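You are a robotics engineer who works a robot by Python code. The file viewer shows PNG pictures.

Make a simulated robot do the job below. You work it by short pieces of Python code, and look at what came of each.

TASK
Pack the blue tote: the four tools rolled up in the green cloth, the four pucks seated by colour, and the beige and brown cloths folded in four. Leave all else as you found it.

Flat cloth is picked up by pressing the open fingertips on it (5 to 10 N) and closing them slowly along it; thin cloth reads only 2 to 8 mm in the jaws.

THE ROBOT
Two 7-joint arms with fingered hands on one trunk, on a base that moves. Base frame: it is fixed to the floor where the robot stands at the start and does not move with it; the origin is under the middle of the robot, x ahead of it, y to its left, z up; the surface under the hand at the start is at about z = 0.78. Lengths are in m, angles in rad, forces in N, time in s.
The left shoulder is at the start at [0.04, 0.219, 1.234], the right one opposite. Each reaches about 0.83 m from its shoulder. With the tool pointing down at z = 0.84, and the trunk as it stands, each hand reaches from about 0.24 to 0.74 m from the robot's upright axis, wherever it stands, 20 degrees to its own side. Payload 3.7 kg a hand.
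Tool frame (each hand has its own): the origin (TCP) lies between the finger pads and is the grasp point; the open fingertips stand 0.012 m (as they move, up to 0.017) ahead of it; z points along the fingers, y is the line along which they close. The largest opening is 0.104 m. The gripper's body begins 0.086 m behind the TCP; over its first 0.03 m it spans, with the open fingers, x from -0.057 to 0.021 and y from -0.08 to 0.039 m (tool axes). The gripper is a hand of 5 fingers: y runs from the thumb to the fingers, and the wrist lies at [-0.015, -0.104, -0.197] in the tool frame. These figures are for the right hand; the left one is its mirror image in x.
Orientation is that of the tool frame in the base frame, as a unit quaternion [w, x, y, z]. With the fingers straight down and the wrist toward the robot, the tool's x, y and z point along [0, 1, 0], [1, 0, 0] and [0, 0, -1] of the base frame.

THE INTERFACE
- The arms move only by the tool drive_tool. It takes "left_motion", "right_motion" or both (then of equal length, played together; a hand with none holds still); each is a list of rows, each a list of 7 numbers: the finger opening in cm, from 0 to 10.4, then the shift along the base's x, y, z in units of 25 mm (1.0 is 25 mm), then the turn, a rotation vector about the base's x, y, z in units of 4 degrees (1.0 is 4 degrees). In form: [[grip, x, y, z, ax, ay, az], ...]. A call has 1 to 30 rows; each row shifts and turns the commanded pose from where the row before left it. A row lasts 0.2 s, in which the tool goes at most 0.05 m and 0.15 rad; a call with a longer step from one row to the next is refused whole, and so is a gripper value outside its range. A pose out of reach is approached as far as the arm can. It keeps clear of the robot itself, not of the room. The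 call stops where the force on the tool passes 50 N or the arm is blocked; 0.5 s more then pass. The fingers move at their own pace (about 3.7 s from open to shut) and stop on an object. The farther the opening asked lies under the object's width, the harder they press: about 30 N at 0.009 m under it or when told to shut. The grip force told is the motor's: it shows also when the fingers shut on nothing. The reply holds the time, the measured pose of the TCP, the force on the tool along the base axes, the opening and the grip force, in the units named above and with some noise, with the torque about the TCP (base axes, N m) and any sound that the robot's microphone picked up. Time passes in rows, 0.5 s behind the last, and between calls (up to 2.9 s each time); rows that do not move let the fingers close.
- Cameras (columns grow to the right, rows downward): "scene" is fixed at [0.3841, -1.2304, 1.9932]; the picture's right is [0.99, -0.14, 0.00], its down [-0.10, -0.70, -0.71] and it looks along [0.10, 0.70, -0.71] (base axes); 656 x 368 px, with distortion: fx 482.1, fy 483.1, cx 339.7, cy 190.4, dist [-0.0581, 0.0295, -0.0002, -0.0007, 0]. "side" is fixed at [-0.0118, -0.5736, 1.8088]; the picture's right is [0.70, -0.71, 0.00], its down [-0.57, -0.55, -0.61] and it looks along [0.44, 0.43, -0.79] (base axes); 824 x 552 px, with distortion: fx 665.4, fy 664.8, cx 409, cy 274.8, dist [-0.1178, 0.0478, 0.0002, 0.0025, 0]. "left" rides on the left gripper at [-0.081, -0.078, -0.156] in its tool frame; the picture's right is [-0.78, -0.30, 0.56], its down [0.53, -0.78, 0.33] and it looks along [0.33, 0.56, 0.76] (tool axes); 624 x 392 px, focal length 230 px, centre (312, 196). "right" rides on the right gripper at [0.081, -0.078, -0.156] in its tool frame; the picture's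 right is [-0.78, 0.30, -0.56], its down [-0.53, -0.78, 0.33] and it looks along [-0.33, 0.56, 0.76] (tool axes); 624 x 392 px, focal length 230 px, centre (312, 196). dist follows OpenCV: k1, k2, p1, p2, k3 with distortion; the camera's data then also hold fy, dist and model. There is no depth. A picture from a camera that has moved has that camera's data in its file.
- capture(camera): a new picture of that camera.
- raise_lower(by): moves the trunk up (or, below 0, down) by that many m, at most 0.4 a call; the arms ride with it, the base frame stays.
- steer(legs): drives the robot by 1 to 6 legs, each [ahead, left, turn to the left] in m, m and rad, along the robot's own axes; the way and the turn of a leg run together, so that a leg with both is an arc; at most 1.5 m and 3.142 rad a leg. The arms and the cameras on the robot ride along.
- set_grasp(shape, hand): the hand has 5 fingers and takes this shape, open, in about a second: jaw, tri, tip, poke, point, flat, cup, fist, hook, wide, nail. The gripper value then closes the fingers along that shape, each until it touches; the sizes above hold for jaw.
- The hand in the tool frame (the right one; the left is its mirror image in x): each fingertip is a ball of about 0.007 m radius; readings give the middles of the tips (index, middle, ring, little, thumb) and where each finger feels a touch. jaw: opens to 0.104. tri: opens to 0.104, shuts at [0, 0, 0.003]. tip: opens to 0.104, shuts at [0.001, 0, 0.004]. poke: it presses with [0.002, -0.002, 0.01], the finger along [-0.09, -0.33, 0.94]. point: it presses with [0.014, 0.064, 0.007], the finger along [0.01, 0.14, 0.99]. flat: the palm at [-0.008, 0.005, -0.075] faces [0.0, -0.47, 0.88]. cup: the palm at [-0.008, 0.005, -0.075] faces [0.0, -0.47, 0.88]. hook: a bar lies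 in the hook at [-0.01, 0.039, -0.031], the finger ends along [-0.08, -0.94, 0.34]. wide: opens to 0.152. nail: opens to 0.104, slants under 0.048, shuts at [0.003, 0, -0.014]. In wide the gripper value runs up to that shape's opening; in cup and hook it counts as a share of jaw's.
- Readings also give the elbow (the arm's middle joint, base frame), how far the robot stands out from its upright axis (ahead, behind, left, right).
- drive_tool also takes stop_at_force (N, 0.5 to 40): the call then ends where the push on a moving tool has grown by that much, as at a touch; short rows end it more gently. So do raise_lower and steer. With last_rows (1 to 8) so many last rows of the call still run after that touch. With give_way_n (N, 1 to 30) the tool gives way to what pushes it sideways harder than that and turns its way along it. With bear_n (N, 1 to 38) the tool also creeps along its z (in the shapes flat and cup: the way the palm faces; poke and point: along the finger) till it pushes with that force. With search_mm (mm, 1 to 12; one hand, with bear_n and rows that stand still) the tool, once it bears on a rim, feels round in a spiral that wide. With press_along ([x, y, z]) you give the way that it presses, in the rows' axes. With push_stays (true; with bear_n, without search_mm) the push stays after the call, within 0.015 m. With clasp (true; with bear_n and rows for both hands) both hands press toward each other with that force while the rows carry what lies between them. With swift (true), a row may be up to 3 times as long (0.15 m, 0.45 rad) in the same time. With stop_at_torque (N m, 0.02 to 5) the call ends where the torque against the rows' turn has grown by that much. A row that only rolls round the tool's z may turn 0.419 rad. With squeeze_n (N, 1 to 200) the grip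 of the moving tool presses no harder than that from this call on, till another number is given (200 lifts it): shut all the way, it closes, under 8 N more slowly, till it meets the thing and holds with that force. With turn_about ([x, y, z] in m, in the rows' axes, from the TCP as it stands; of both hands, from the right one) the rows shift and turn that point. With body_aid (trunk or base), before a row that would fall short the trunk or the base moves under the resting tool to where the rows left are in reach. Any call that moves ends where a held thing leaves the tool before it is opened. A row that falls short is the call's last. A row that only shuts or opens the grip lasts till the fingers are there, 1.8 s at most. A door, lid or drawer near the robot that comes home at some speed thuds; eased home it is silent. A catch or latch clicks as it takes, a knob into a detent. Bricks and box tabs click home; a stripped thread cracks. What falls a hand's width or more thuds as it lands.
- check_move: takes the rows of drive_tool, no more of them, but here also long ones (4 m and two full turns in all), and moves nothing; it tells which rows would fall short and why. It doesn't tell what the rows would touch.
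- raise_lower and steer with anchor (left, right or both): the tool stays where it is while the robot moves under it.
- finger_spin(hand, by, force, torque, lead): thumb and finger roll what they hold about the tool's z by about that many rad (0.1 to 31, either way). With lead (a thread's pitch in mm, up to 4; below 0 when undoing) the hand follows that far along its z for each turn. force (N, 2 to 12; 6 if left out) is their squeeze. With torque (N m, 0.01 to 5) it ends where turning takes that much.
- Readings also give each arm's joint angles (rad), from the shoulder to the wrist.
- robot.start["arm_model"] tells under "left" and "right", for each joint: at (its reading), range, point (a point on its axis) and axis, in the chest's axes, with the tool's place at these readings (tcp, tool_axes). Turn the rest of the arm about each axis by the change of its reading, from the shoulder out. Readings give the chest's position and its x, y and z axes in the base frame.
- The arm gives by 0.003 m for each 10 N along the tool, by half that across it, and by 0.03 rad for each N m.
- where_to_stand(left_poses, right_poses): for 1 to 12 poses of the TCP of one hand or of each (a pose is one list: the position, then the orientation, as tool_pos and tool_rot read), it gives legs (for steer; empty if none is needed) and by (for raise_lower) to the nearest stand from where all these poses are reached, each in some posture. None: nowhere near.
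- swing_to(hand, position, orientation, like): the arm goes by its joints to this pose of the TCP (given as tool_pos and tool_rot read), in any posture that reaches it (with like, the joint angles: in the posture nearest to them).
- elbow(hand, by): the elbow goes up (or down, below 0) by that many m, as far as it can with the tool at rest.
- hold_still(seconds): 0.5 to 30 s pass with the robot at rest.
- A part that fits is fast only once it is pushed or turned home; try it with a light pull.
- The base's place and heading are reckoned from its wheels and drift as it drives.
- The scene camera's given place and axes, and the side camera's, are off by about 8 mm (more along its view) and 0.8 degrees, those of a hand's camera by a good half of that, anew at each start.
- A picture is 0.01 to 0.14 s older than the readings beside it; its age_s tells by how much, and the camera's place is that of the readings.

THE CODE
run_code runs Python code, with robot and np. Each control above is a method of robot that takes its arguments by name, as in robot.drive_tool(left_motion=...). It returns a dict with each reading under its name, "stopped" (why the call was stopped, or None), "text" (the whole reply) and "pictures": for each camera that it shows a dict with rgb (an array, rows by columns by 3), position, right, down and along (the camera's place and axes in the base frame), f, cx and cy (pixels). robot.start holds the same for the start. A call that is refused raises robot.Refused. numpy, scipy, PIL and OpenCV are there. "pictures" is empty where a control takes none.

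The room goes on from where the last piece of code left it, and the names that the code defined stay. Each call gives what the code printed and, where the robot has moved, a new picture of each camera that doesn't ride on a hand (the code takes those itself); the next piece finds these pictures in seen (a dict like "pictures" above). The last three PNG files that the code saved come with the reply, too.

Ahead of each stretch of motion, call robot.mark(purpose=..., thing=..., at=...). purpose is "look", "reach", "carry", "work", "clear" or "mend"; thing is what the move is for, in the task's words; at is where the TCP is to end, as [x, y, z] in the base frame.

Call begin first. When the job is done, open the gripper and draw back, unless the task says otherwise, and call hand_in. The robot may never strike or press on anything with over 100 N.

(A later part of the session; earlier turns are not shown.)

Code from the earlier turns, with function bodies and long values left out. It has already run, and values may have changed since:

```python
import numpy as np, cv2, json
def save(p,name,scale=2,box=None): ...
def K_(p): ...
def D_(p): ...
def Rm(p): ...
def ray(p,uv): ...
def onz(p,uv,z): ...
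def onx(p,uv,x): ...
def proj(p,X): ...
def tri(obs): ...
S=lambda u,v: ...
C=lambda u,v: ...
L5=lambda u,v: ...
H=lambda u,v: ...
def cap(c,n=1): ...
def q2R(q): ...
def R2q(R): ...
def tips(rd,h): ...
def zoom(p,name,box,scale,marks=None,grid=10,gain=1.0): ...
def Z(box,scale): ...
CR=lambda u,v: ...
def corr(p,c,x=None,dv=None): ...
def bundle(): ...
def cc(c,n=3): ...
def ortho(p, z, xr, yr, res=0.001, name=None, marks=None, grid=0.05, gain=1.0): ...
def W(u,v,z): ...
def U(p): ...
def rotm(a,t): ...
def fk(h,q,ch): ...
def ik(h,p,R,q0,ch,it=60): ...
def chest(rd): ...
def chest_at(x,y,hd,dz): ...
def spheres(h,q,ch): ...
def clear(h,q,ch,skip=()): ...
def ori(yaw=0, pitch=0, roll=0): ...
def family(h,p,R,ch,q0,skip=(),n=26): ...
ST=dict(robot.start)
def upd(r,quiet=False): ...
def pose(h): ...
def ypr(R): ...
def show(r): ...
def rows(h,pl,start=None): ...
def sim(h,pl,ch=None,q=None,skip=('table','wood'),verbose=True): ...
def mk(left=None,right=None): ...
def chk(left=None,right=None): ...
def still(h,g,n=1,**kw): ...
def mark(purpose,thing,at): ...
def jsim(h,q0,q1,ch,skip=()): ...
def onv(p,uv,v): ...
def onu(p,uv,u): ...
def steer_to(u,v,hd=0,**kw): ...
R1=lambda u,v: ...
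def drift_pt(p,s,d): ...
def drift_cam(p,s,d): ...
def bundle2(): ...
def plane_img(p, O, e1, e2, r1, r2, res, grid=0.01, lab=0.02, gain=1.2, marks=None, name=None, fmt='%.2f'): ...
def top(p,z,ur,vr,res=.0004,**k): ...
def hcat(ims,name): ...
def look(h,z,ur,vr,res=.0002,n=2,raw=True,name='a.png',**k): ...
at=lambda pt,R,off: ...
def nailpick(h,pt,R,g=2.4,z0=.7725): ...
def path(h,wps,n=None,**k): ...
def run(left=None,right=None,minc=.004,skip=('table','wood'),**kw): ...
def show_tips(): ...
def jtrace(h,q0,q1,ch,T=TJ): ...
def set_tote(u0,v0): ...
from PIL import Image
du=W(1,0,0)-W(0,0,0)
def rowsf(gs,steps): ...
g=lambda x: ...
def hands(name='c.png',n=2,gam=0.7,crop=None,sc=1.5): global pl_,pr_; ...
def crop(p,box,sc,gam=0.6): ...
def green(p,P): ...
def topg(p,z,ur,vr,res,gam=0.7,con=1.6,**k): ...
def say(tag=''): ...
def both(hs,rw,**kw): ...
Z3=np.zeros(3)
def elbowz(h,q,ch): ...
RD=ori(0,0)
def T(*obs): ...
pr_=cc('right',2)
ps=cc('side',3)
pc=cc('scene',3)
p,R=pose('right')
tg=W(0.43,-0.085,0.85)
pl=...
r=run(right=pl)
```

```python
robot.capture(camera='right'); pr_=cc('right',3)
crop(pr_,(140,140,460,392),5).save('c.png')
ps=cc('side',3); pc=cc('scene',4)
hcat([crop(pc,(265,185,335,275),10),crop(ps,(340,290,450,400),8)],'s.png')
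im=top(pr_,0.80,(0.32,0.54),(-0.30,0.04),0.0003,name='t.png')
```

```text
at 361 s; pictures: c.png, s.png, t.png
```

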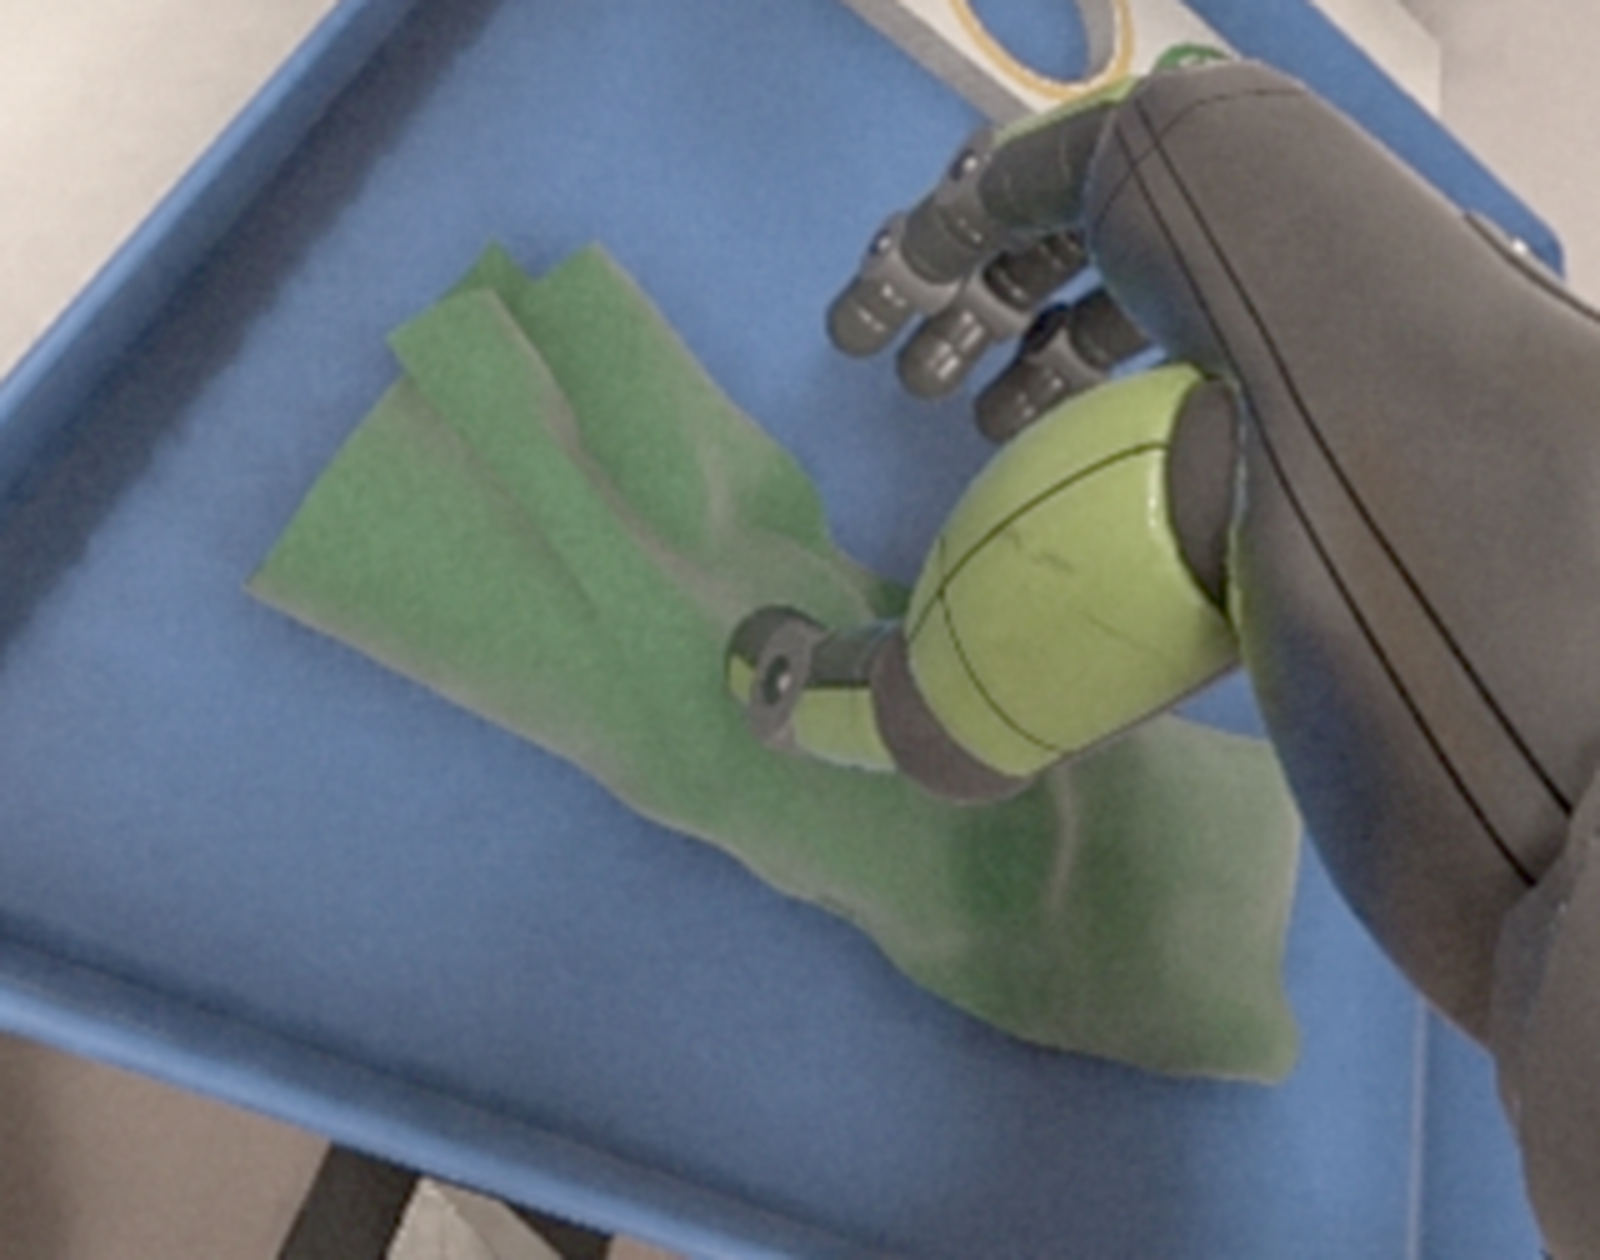

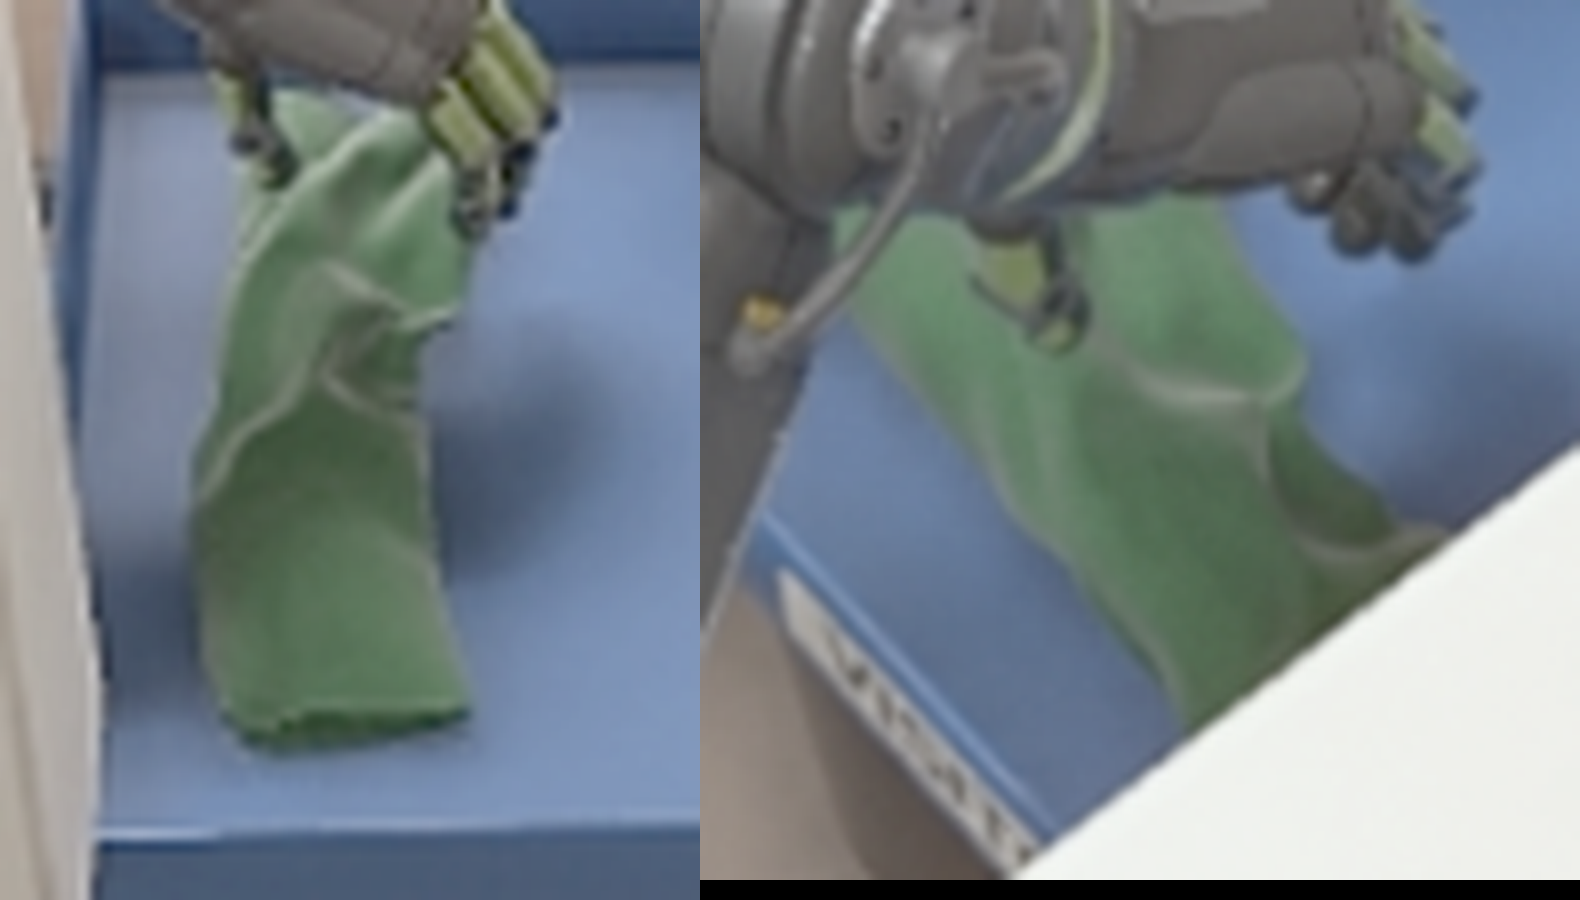

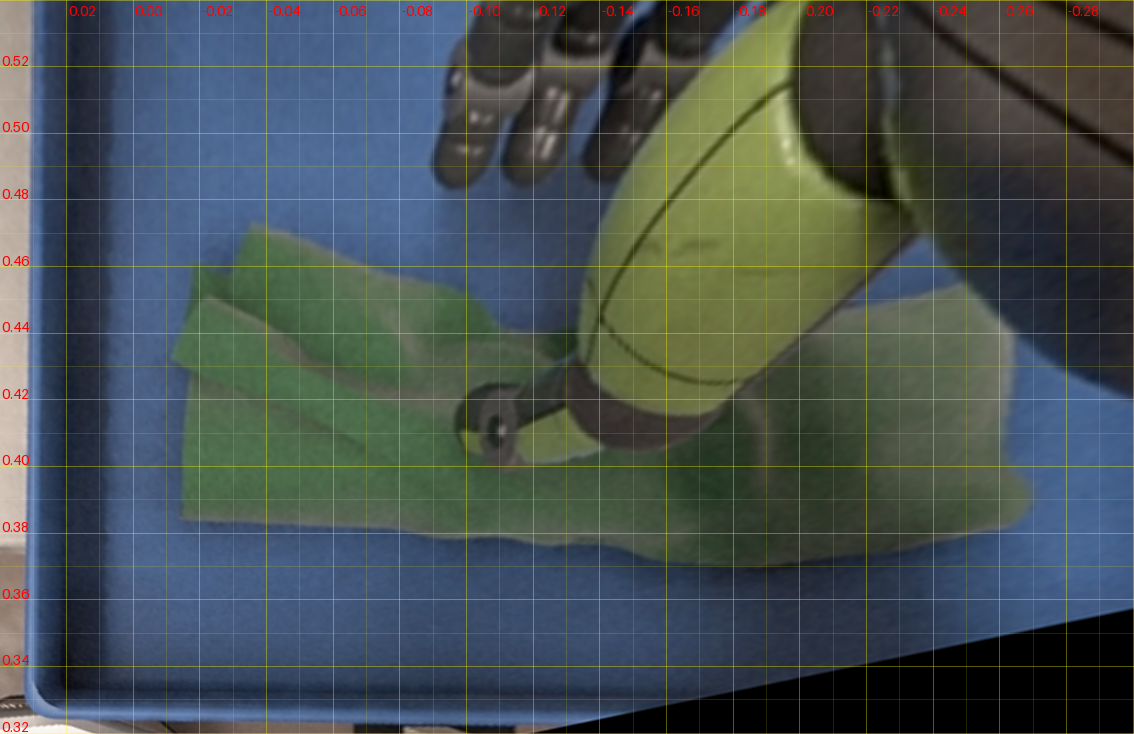

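```python
Rs=ori(0,-8)
tg=W(0.447,-0.040,0.803)
mark('reach','green cloth roll',tg)
pl=path('right',[(W(0.444,-0.048,0.838),Rs,1.0),(W(0.448,-0.040,0.820),Rs,0.0),(tg,Rs,0.0)],n=12)
chk(right=pl)
pl=[(p,R,max(0,5.0-0.62*(i+1))) for i,(p,R,g) in enumerate(pl)]
r=run(right=pl,squeeze_n=5)
say()
robot.capture(camera='right'); pr_=cc('right',3)
crop(pr_,(160,120,440,360),5).save('c.png')
```

```text
sim right 12 rows worst (0.052, 'toteL', 'knuckle', 11) ikerr 0.0002 elbow [ 0.12 -0.16  0.9 ] q [ 0.11  0.23 -0.22  1.99  0.08 -1.56  0.36]
 check: ['every row is in reach']
t 364.0 stopped: None | base [0.0184, 0.1189, 0.004] chest z 1.2042
  left uvz [0.3569 0.5004 0.8702] ypr [-12.2  -0.3   0.1] F [-0.2, 0.1, -0.2] w 0.0256 gf 0.1 elb [0.02 0.66 1.2 ] q [ 0.7   1.57 -1.21  2.14  0.9  -0.57  0.6 ] (0.193, 'shelf', 'cam')
  right uvz [ 0.4479 -0.0398  0.8027] ypr [ 0.2 -8.1 -0.1] F [0.0, -0.1, 0.2] w 0.0 gf 4.7 elb [ 0.12 -0.16  0.9 ] q [ 0.11  0.22 -0.22  2.    0.08 -1.57  0.36] (0.052, 'toteL', 'knuckle')
   {"right joints allow a turn about the tool's z of": [1.222, -3.84], 'stops so far': '1, the hardest at 52 N'}
 left w 0.0256 gf 0.1 [[-0.0064, 0.0198, 0.0038], [0.0106, 0.0204, 0.0035], [-0.0003, -0.0201, 0.0031]]
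 right w 0.0 gf 4.7 [[0.0078, 0.0034, 0.0036], [-0.0113, 0.0011, 0.0052], [-0.0007, -0.0046, 0.0042]]
at 364 s; pictures: scene, side, c.png
```

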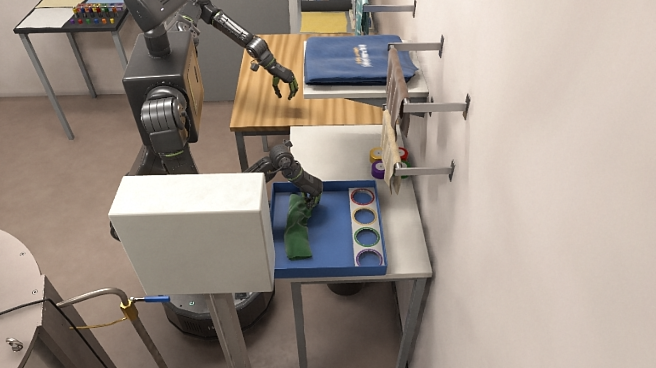

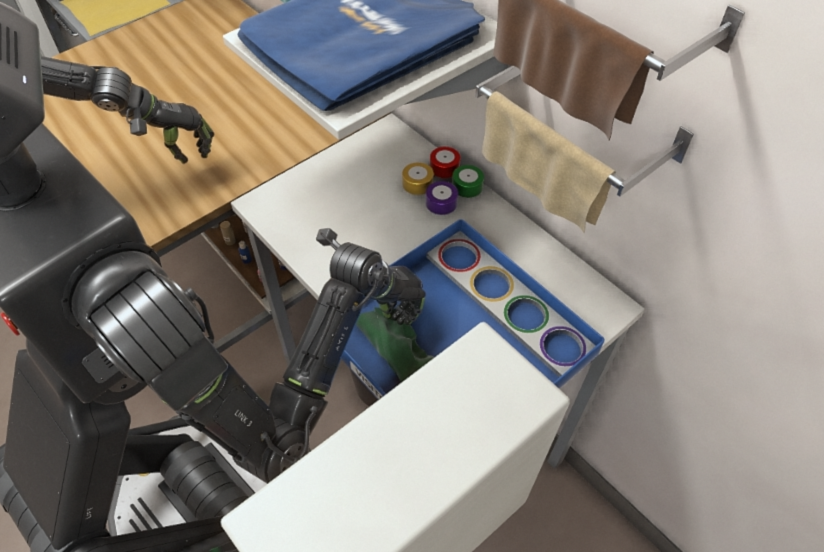

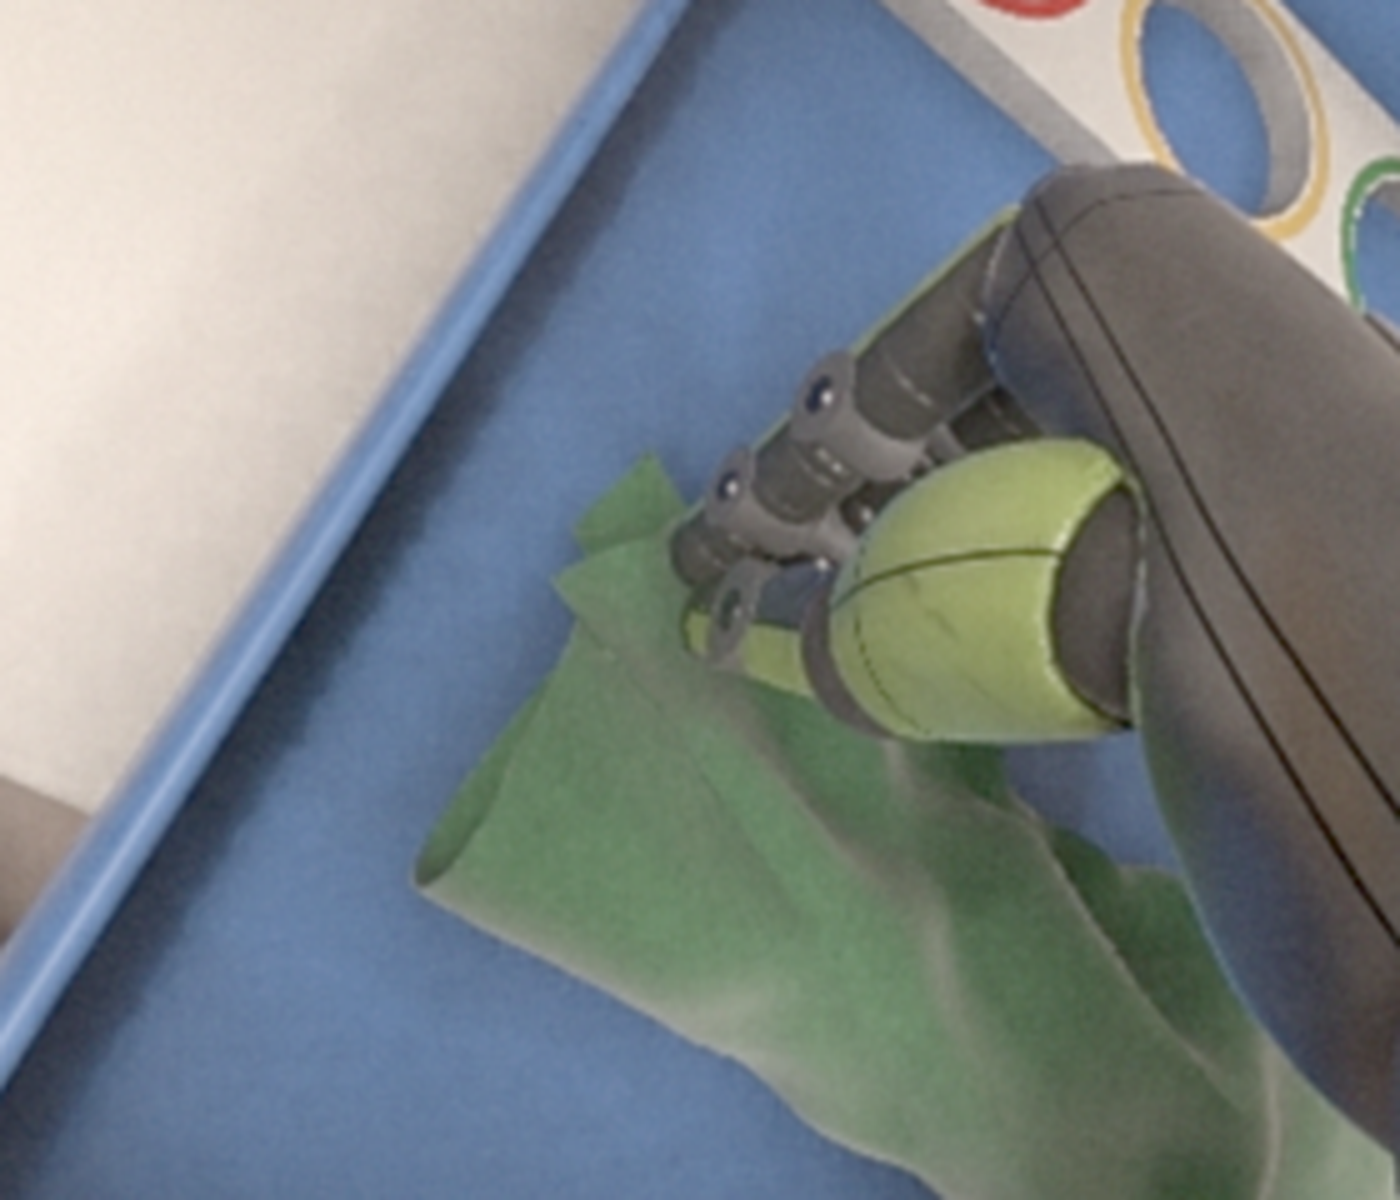

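```python
tg=W(0.400,-0.038,0.810)
mark('work','green cloth roll',tg)
pts=[(0.443,0.802),(0.438,0.8025),(0.433,0.804),(0.428,0.8055),(0.423,0.807),(0.418,0.8085),(0.412,0.8095),(0.406,0.810),(0.400,0.810)]
pl=[(W(u,-0.040+0.002*i/8,z),Rs,0.0) for i,(u,z) in enumerate(pts)]
r=run(right=pl,stop_at_force=5)
print(ST['right_touch'])
robot.capture(camera='right'); pr_=cc('right',3)
crop(pr_,(160,120,440,360),5).save('c.png')
ps=cc('side',3); pc=cc('scene',4)
hcat([crop(pc,(265,185,335,275),10),crop(ps,(340,290,450,400),8)],'s.png')
```

```text
t 366.4 stopped: None | base [0.0184, 0.1189, 0.004] chest z 1.2042
  left uvz [0.3566 0.5004 0.8703] ypr [-12.2  -0.3   0.1] F [0.0, -0.3, -0.5] w 0.0256 gf 0.1 elb [0.02 0.66 1.2 ] q [ 0.7   1.57 -1.21  2.14  0.9  -0.57  0.6 ] (0.193, 'shelf', 'cam')
  right uvz [ 0.4002 -0.0385  0.8105] ypr [-0.3 -7.5 -0.2] F [1.0, -0.1, 1.9] w 0.0 gf 4.9 elb [ 0.08 -0.16  0.9 ] q [-0.03  0.24 -0.23  2.17  0.04 -1.61  0.39] (0.056, 'toteL', 'knuckle')
   {"right joints allow a turn about the tool's z of": [1.047, -4.189], 'stops so far': '1, the hardest at 52 N'}
[None, None, None, None, [-0.0009, -0.0214, 0.0053]]
at 366 s; pictures: scene, side, c.png, s.png
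```

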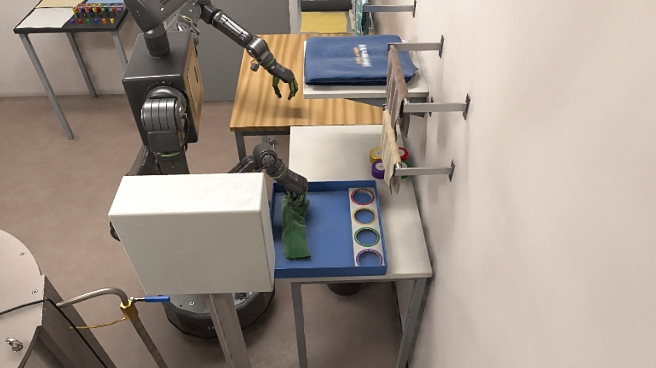

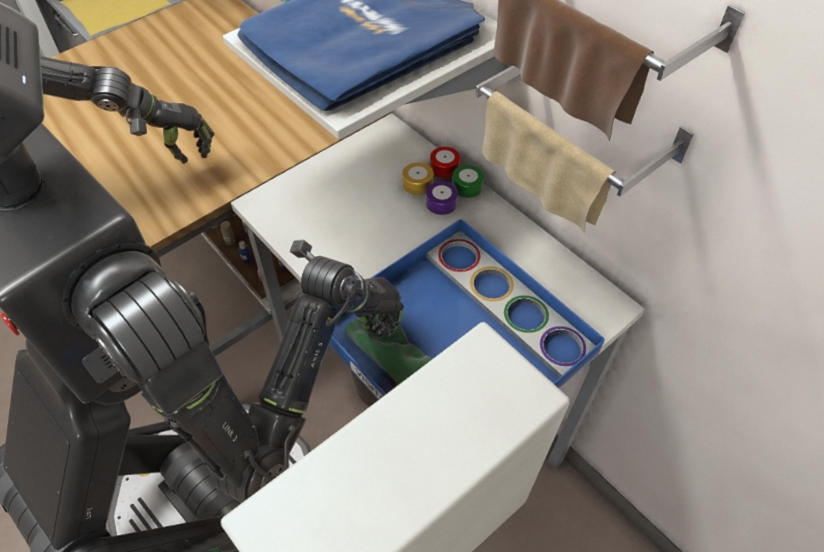

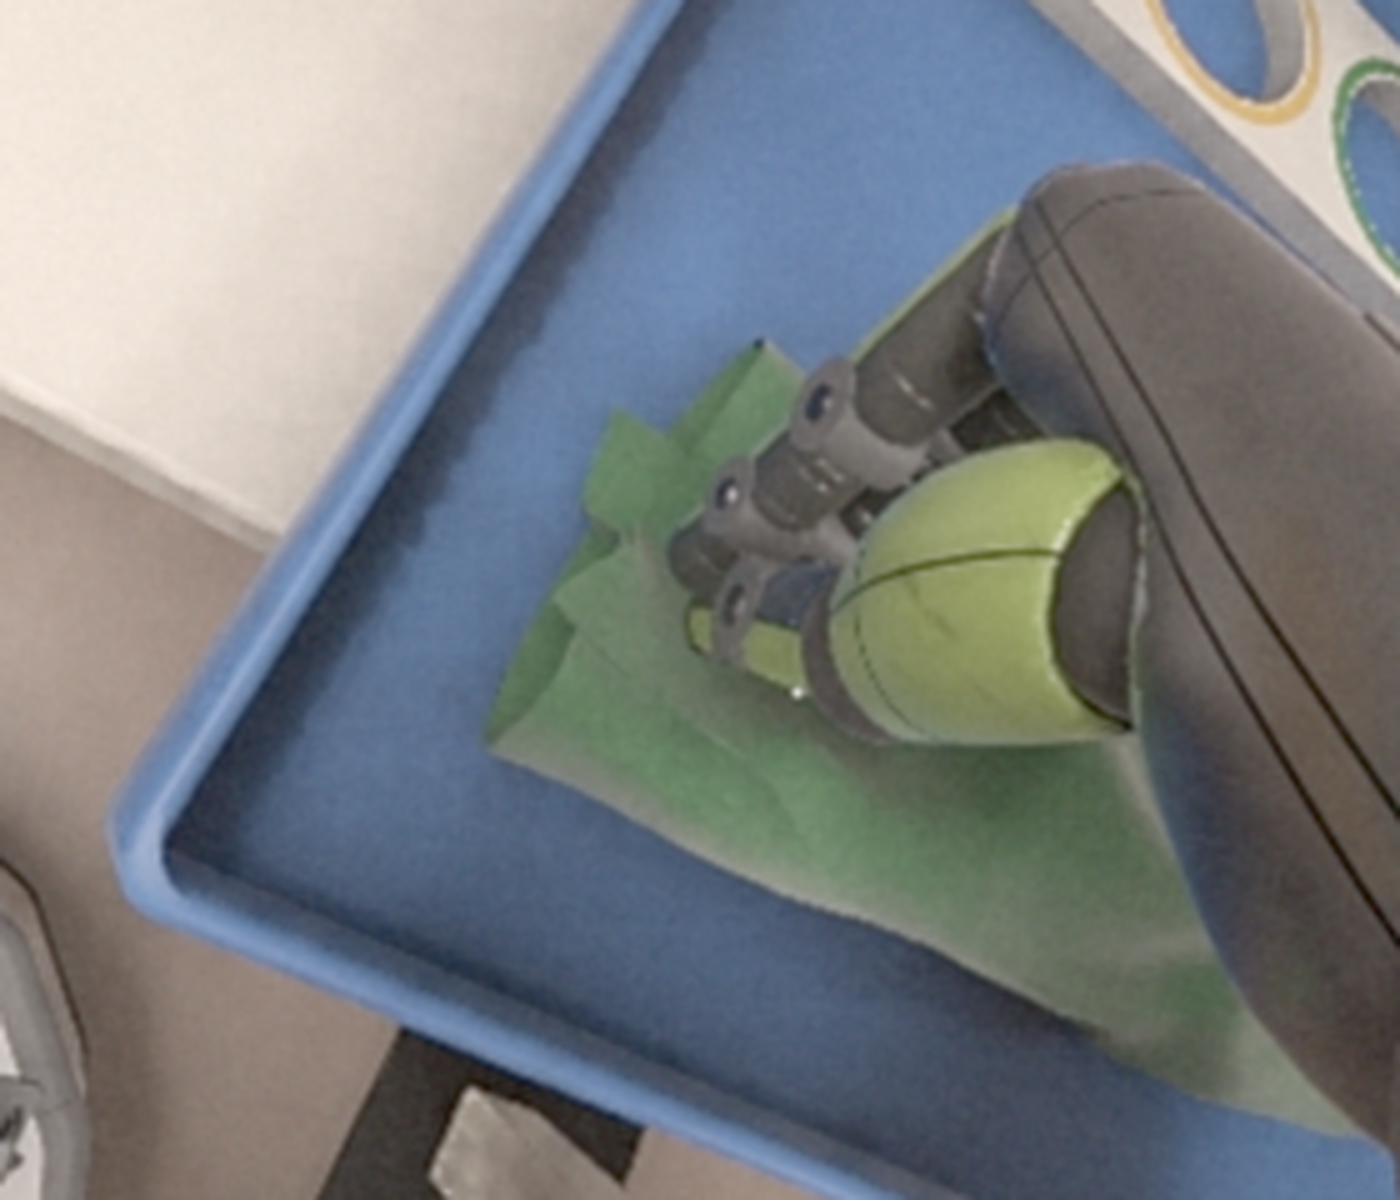

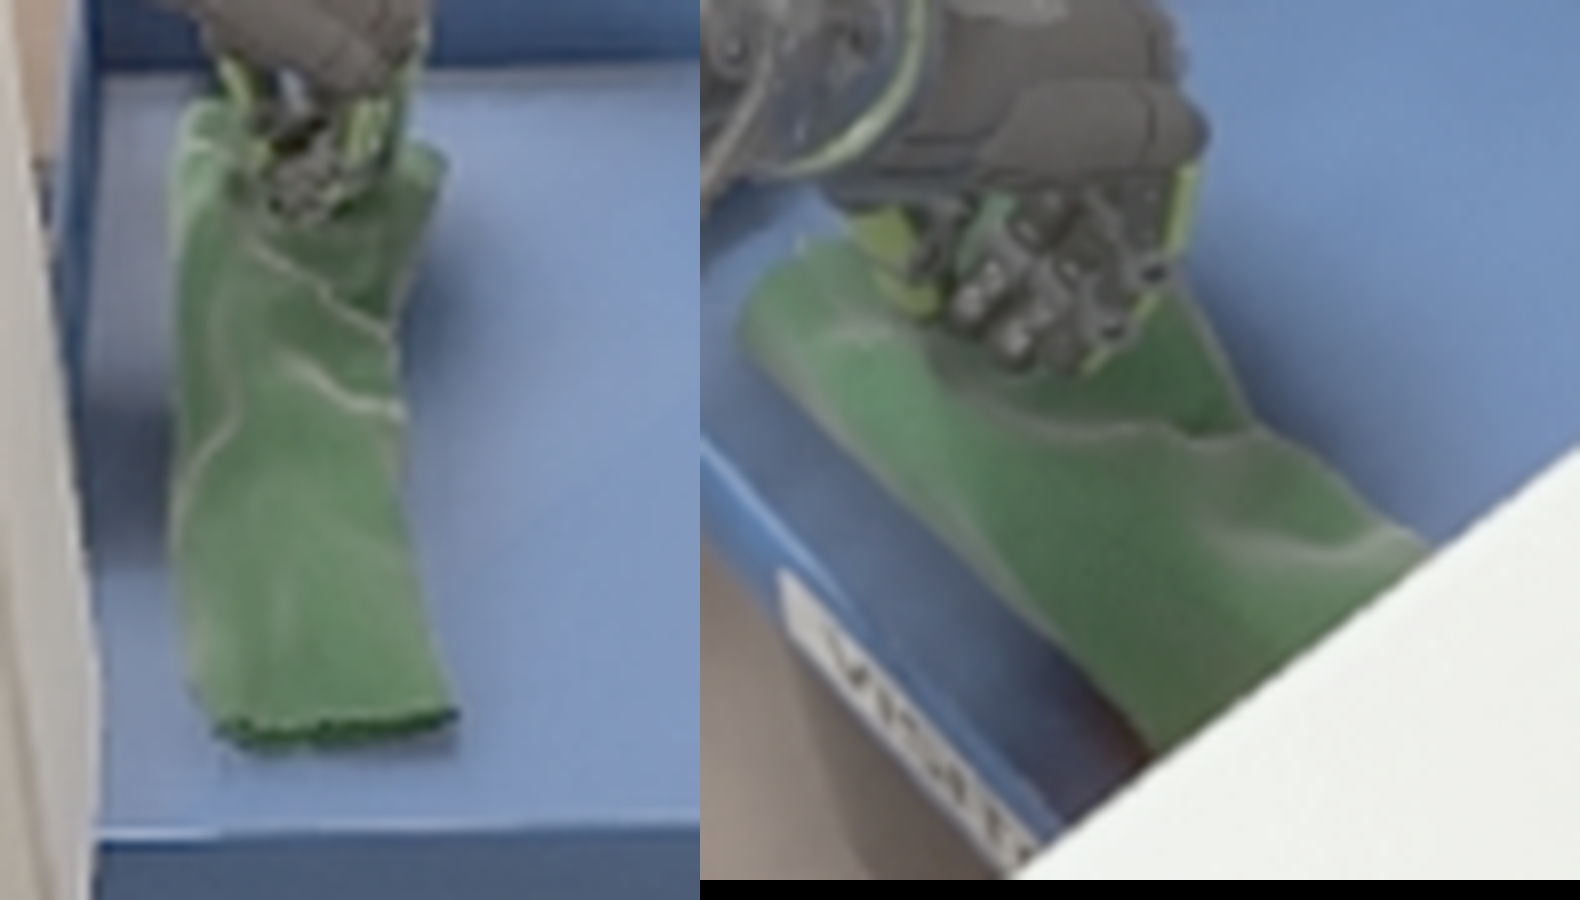

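```python
tg=W(0.378,-0.038,0.812)
mark('work','green cloth roll',tg)
pts=[(0.396,0.8115),(0.3915,0.8125),(0.387,0.8125),(0.3825,0.812),(0.378,0.811)]
pl=[(W(u,-0.038,z),Rs,0.0) for i,(u,z) in enumerate(pts)]
r=run(right=pl,stop_at_force=4)
robot.capture(camera='right'); pr_=cc('right',3)
crop(pr_,(160,120,440,360),5).save('c.png')
ps=cc('side',3); pc=cc('scene',4)
hcat([crop(pc,(265,185,335,275),10),crop(ps,(330,290,440,400),8)],'s.png')
```

```text
t 367.7 stopped: None | base [0.0183, 0.1189, 0.004] chest z 1.204
  left uvz [0.3563 0.5005 0.8704] ypr [-12.2  -0.3   0.1] F [-0.2, -0.4, 0.2] w 0.0256 gf 0.1 elb [0.02 0.66 1.2 ] q [ 0.7   1.57 -1.21  2.14  0.9  -0.57  0.6 ] (0.193, 'shelf', 'cam')
  right uvz [ 0.3777 -0.0374  0.8119] ypr [ 0.3 -7.8  0.2] F [0.9, 0.0, 2.9] w 0.0 gf 5.3 elb [ 0.06 -0.17  0.9 ] q [-0.09  0.24 -0.23  2.24  0.04 -1.62  0.4 ] (0.052, 'toteN', 'hand')
   {"right joints allow a turn about the tool's z of": [1.047, -4.189], 'stops so far': '1, the hardest at 52 N'}
at 368 s; pictures: scene, side, c.png, s.png
```

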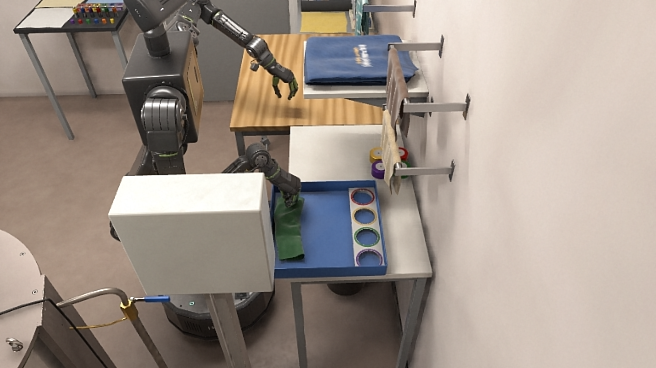

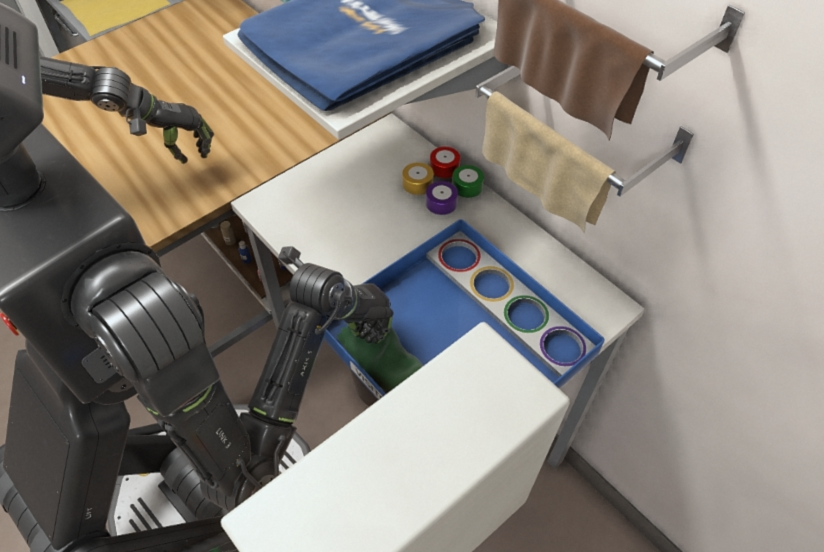

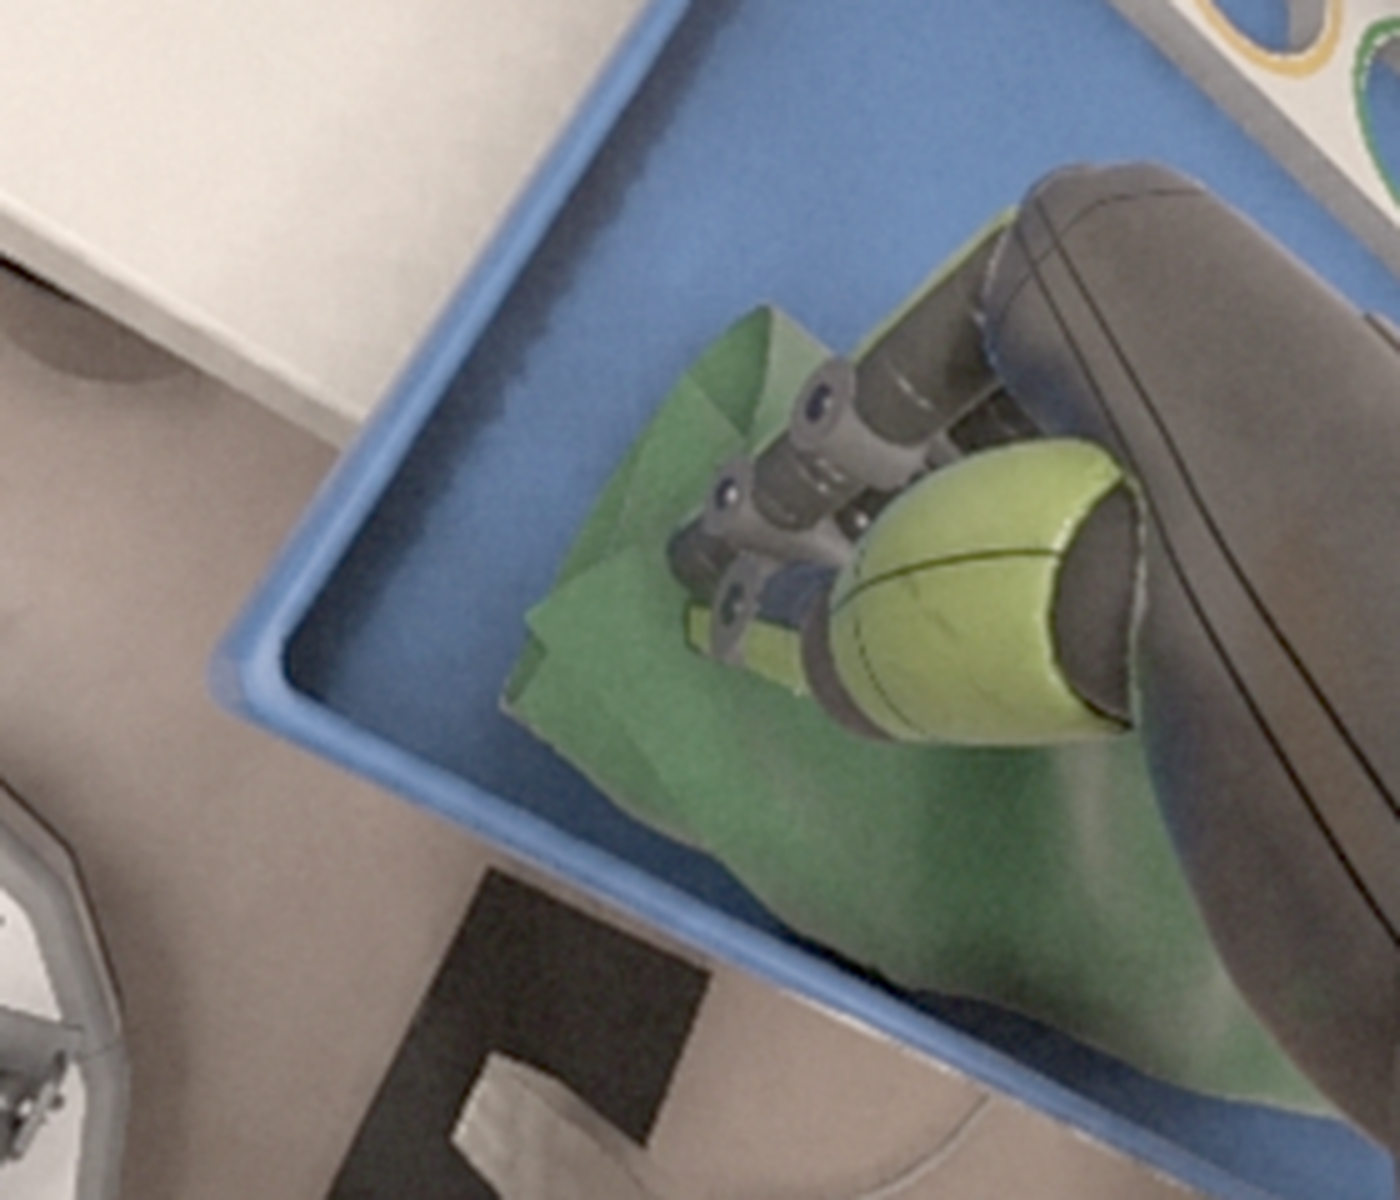

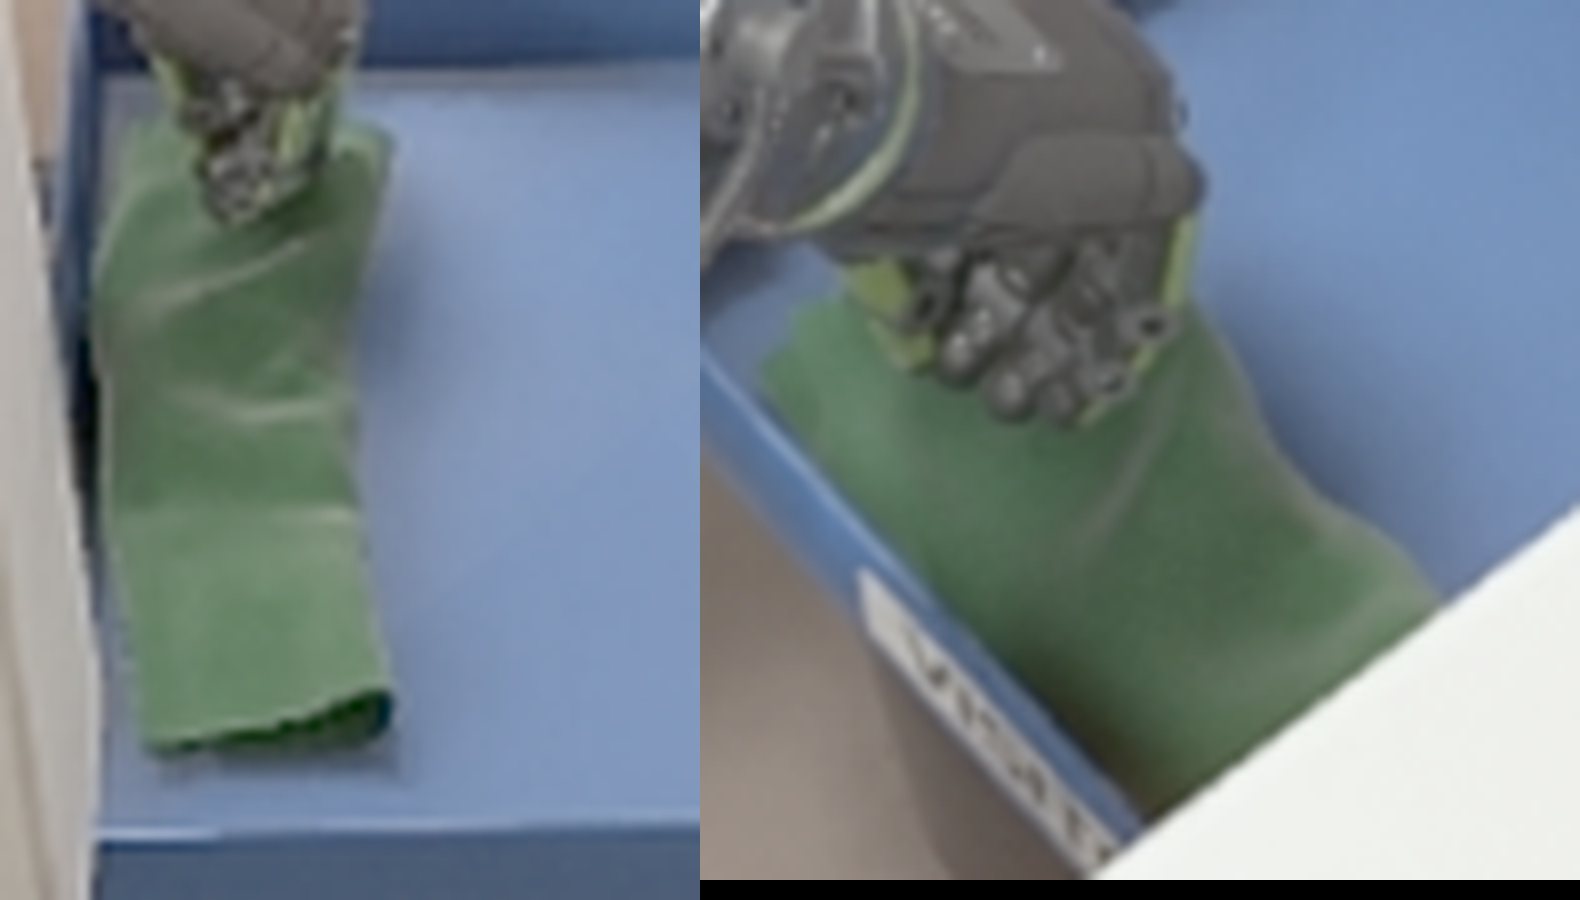

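```python
tg=W(0.41,-0.02,0.872)
mark('clear','green cloth roll',tg)
pl=[(W(0.378,-0.038,0.817),Rs,0.0),(W(0.378,-0.038,0.826),Rs,0.0),(W(0.380,-0.037,0.838),Rs,0.0),(W(0.385,-0.035,0.852),ori(0,-6),0.5),(W(0.395,-0.03,0.864),ori(0,-3),1.1),(W(0.405,-0.024,0.870),ori(0,-1),1.7),(tg,ori(0,0),2.3)]
r=run(right=pl)
robot.capture(camera='right'); pr_=cc('right',3)
crop(pr_,(160,150,480,392),5).save('c.png')
ps=cc('side',3); pc=cc('scene',4)
hcat([crop(pc,(265,185,335,275),10),crop(ps,(330,290,440,400),8)],'s.png')
im=top(pr_,0.80,(0.30,0.54),(-0.30,0.04),0.0003,name='t.png')
```

```text
t 369.9 stopped: None | base [0.0184, 0.1189, 0.004] chest z 1.2039
  left uvz [0.3566 0.5003 0.8704] ypr [-12.2  -0.3   0.1] F [-0.3, -0.3, -0.5] w 0.0256 gf 0.0 elb [0.02 0.66 1.2 ] q [ 0.7   1.57 -1.21  2.14  0.9  -0.57  0.6 ] (0.193, 'shelf', 'hand')
  right uvz [ 0.41   -0.0204  0.8706] ypr [ 0.  -0.3 -0. ] F [0.2, -0.1, -0.3] w 0.0212 gf 0.2 elb [ 0.1  -0.15  0.89] q [ 0.04  0.21 -0.28  2.31 -0.04 -1.7   0.41] (0.096, 'toteL', 'knuckle')
   {"right joints allow a turn about the tool's z of": [0.873, -4.363], 'stops so far': '1, the hardest at 52 N'}
at 370 s; pictures: scene, side, c.png, s.png, t.png
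```

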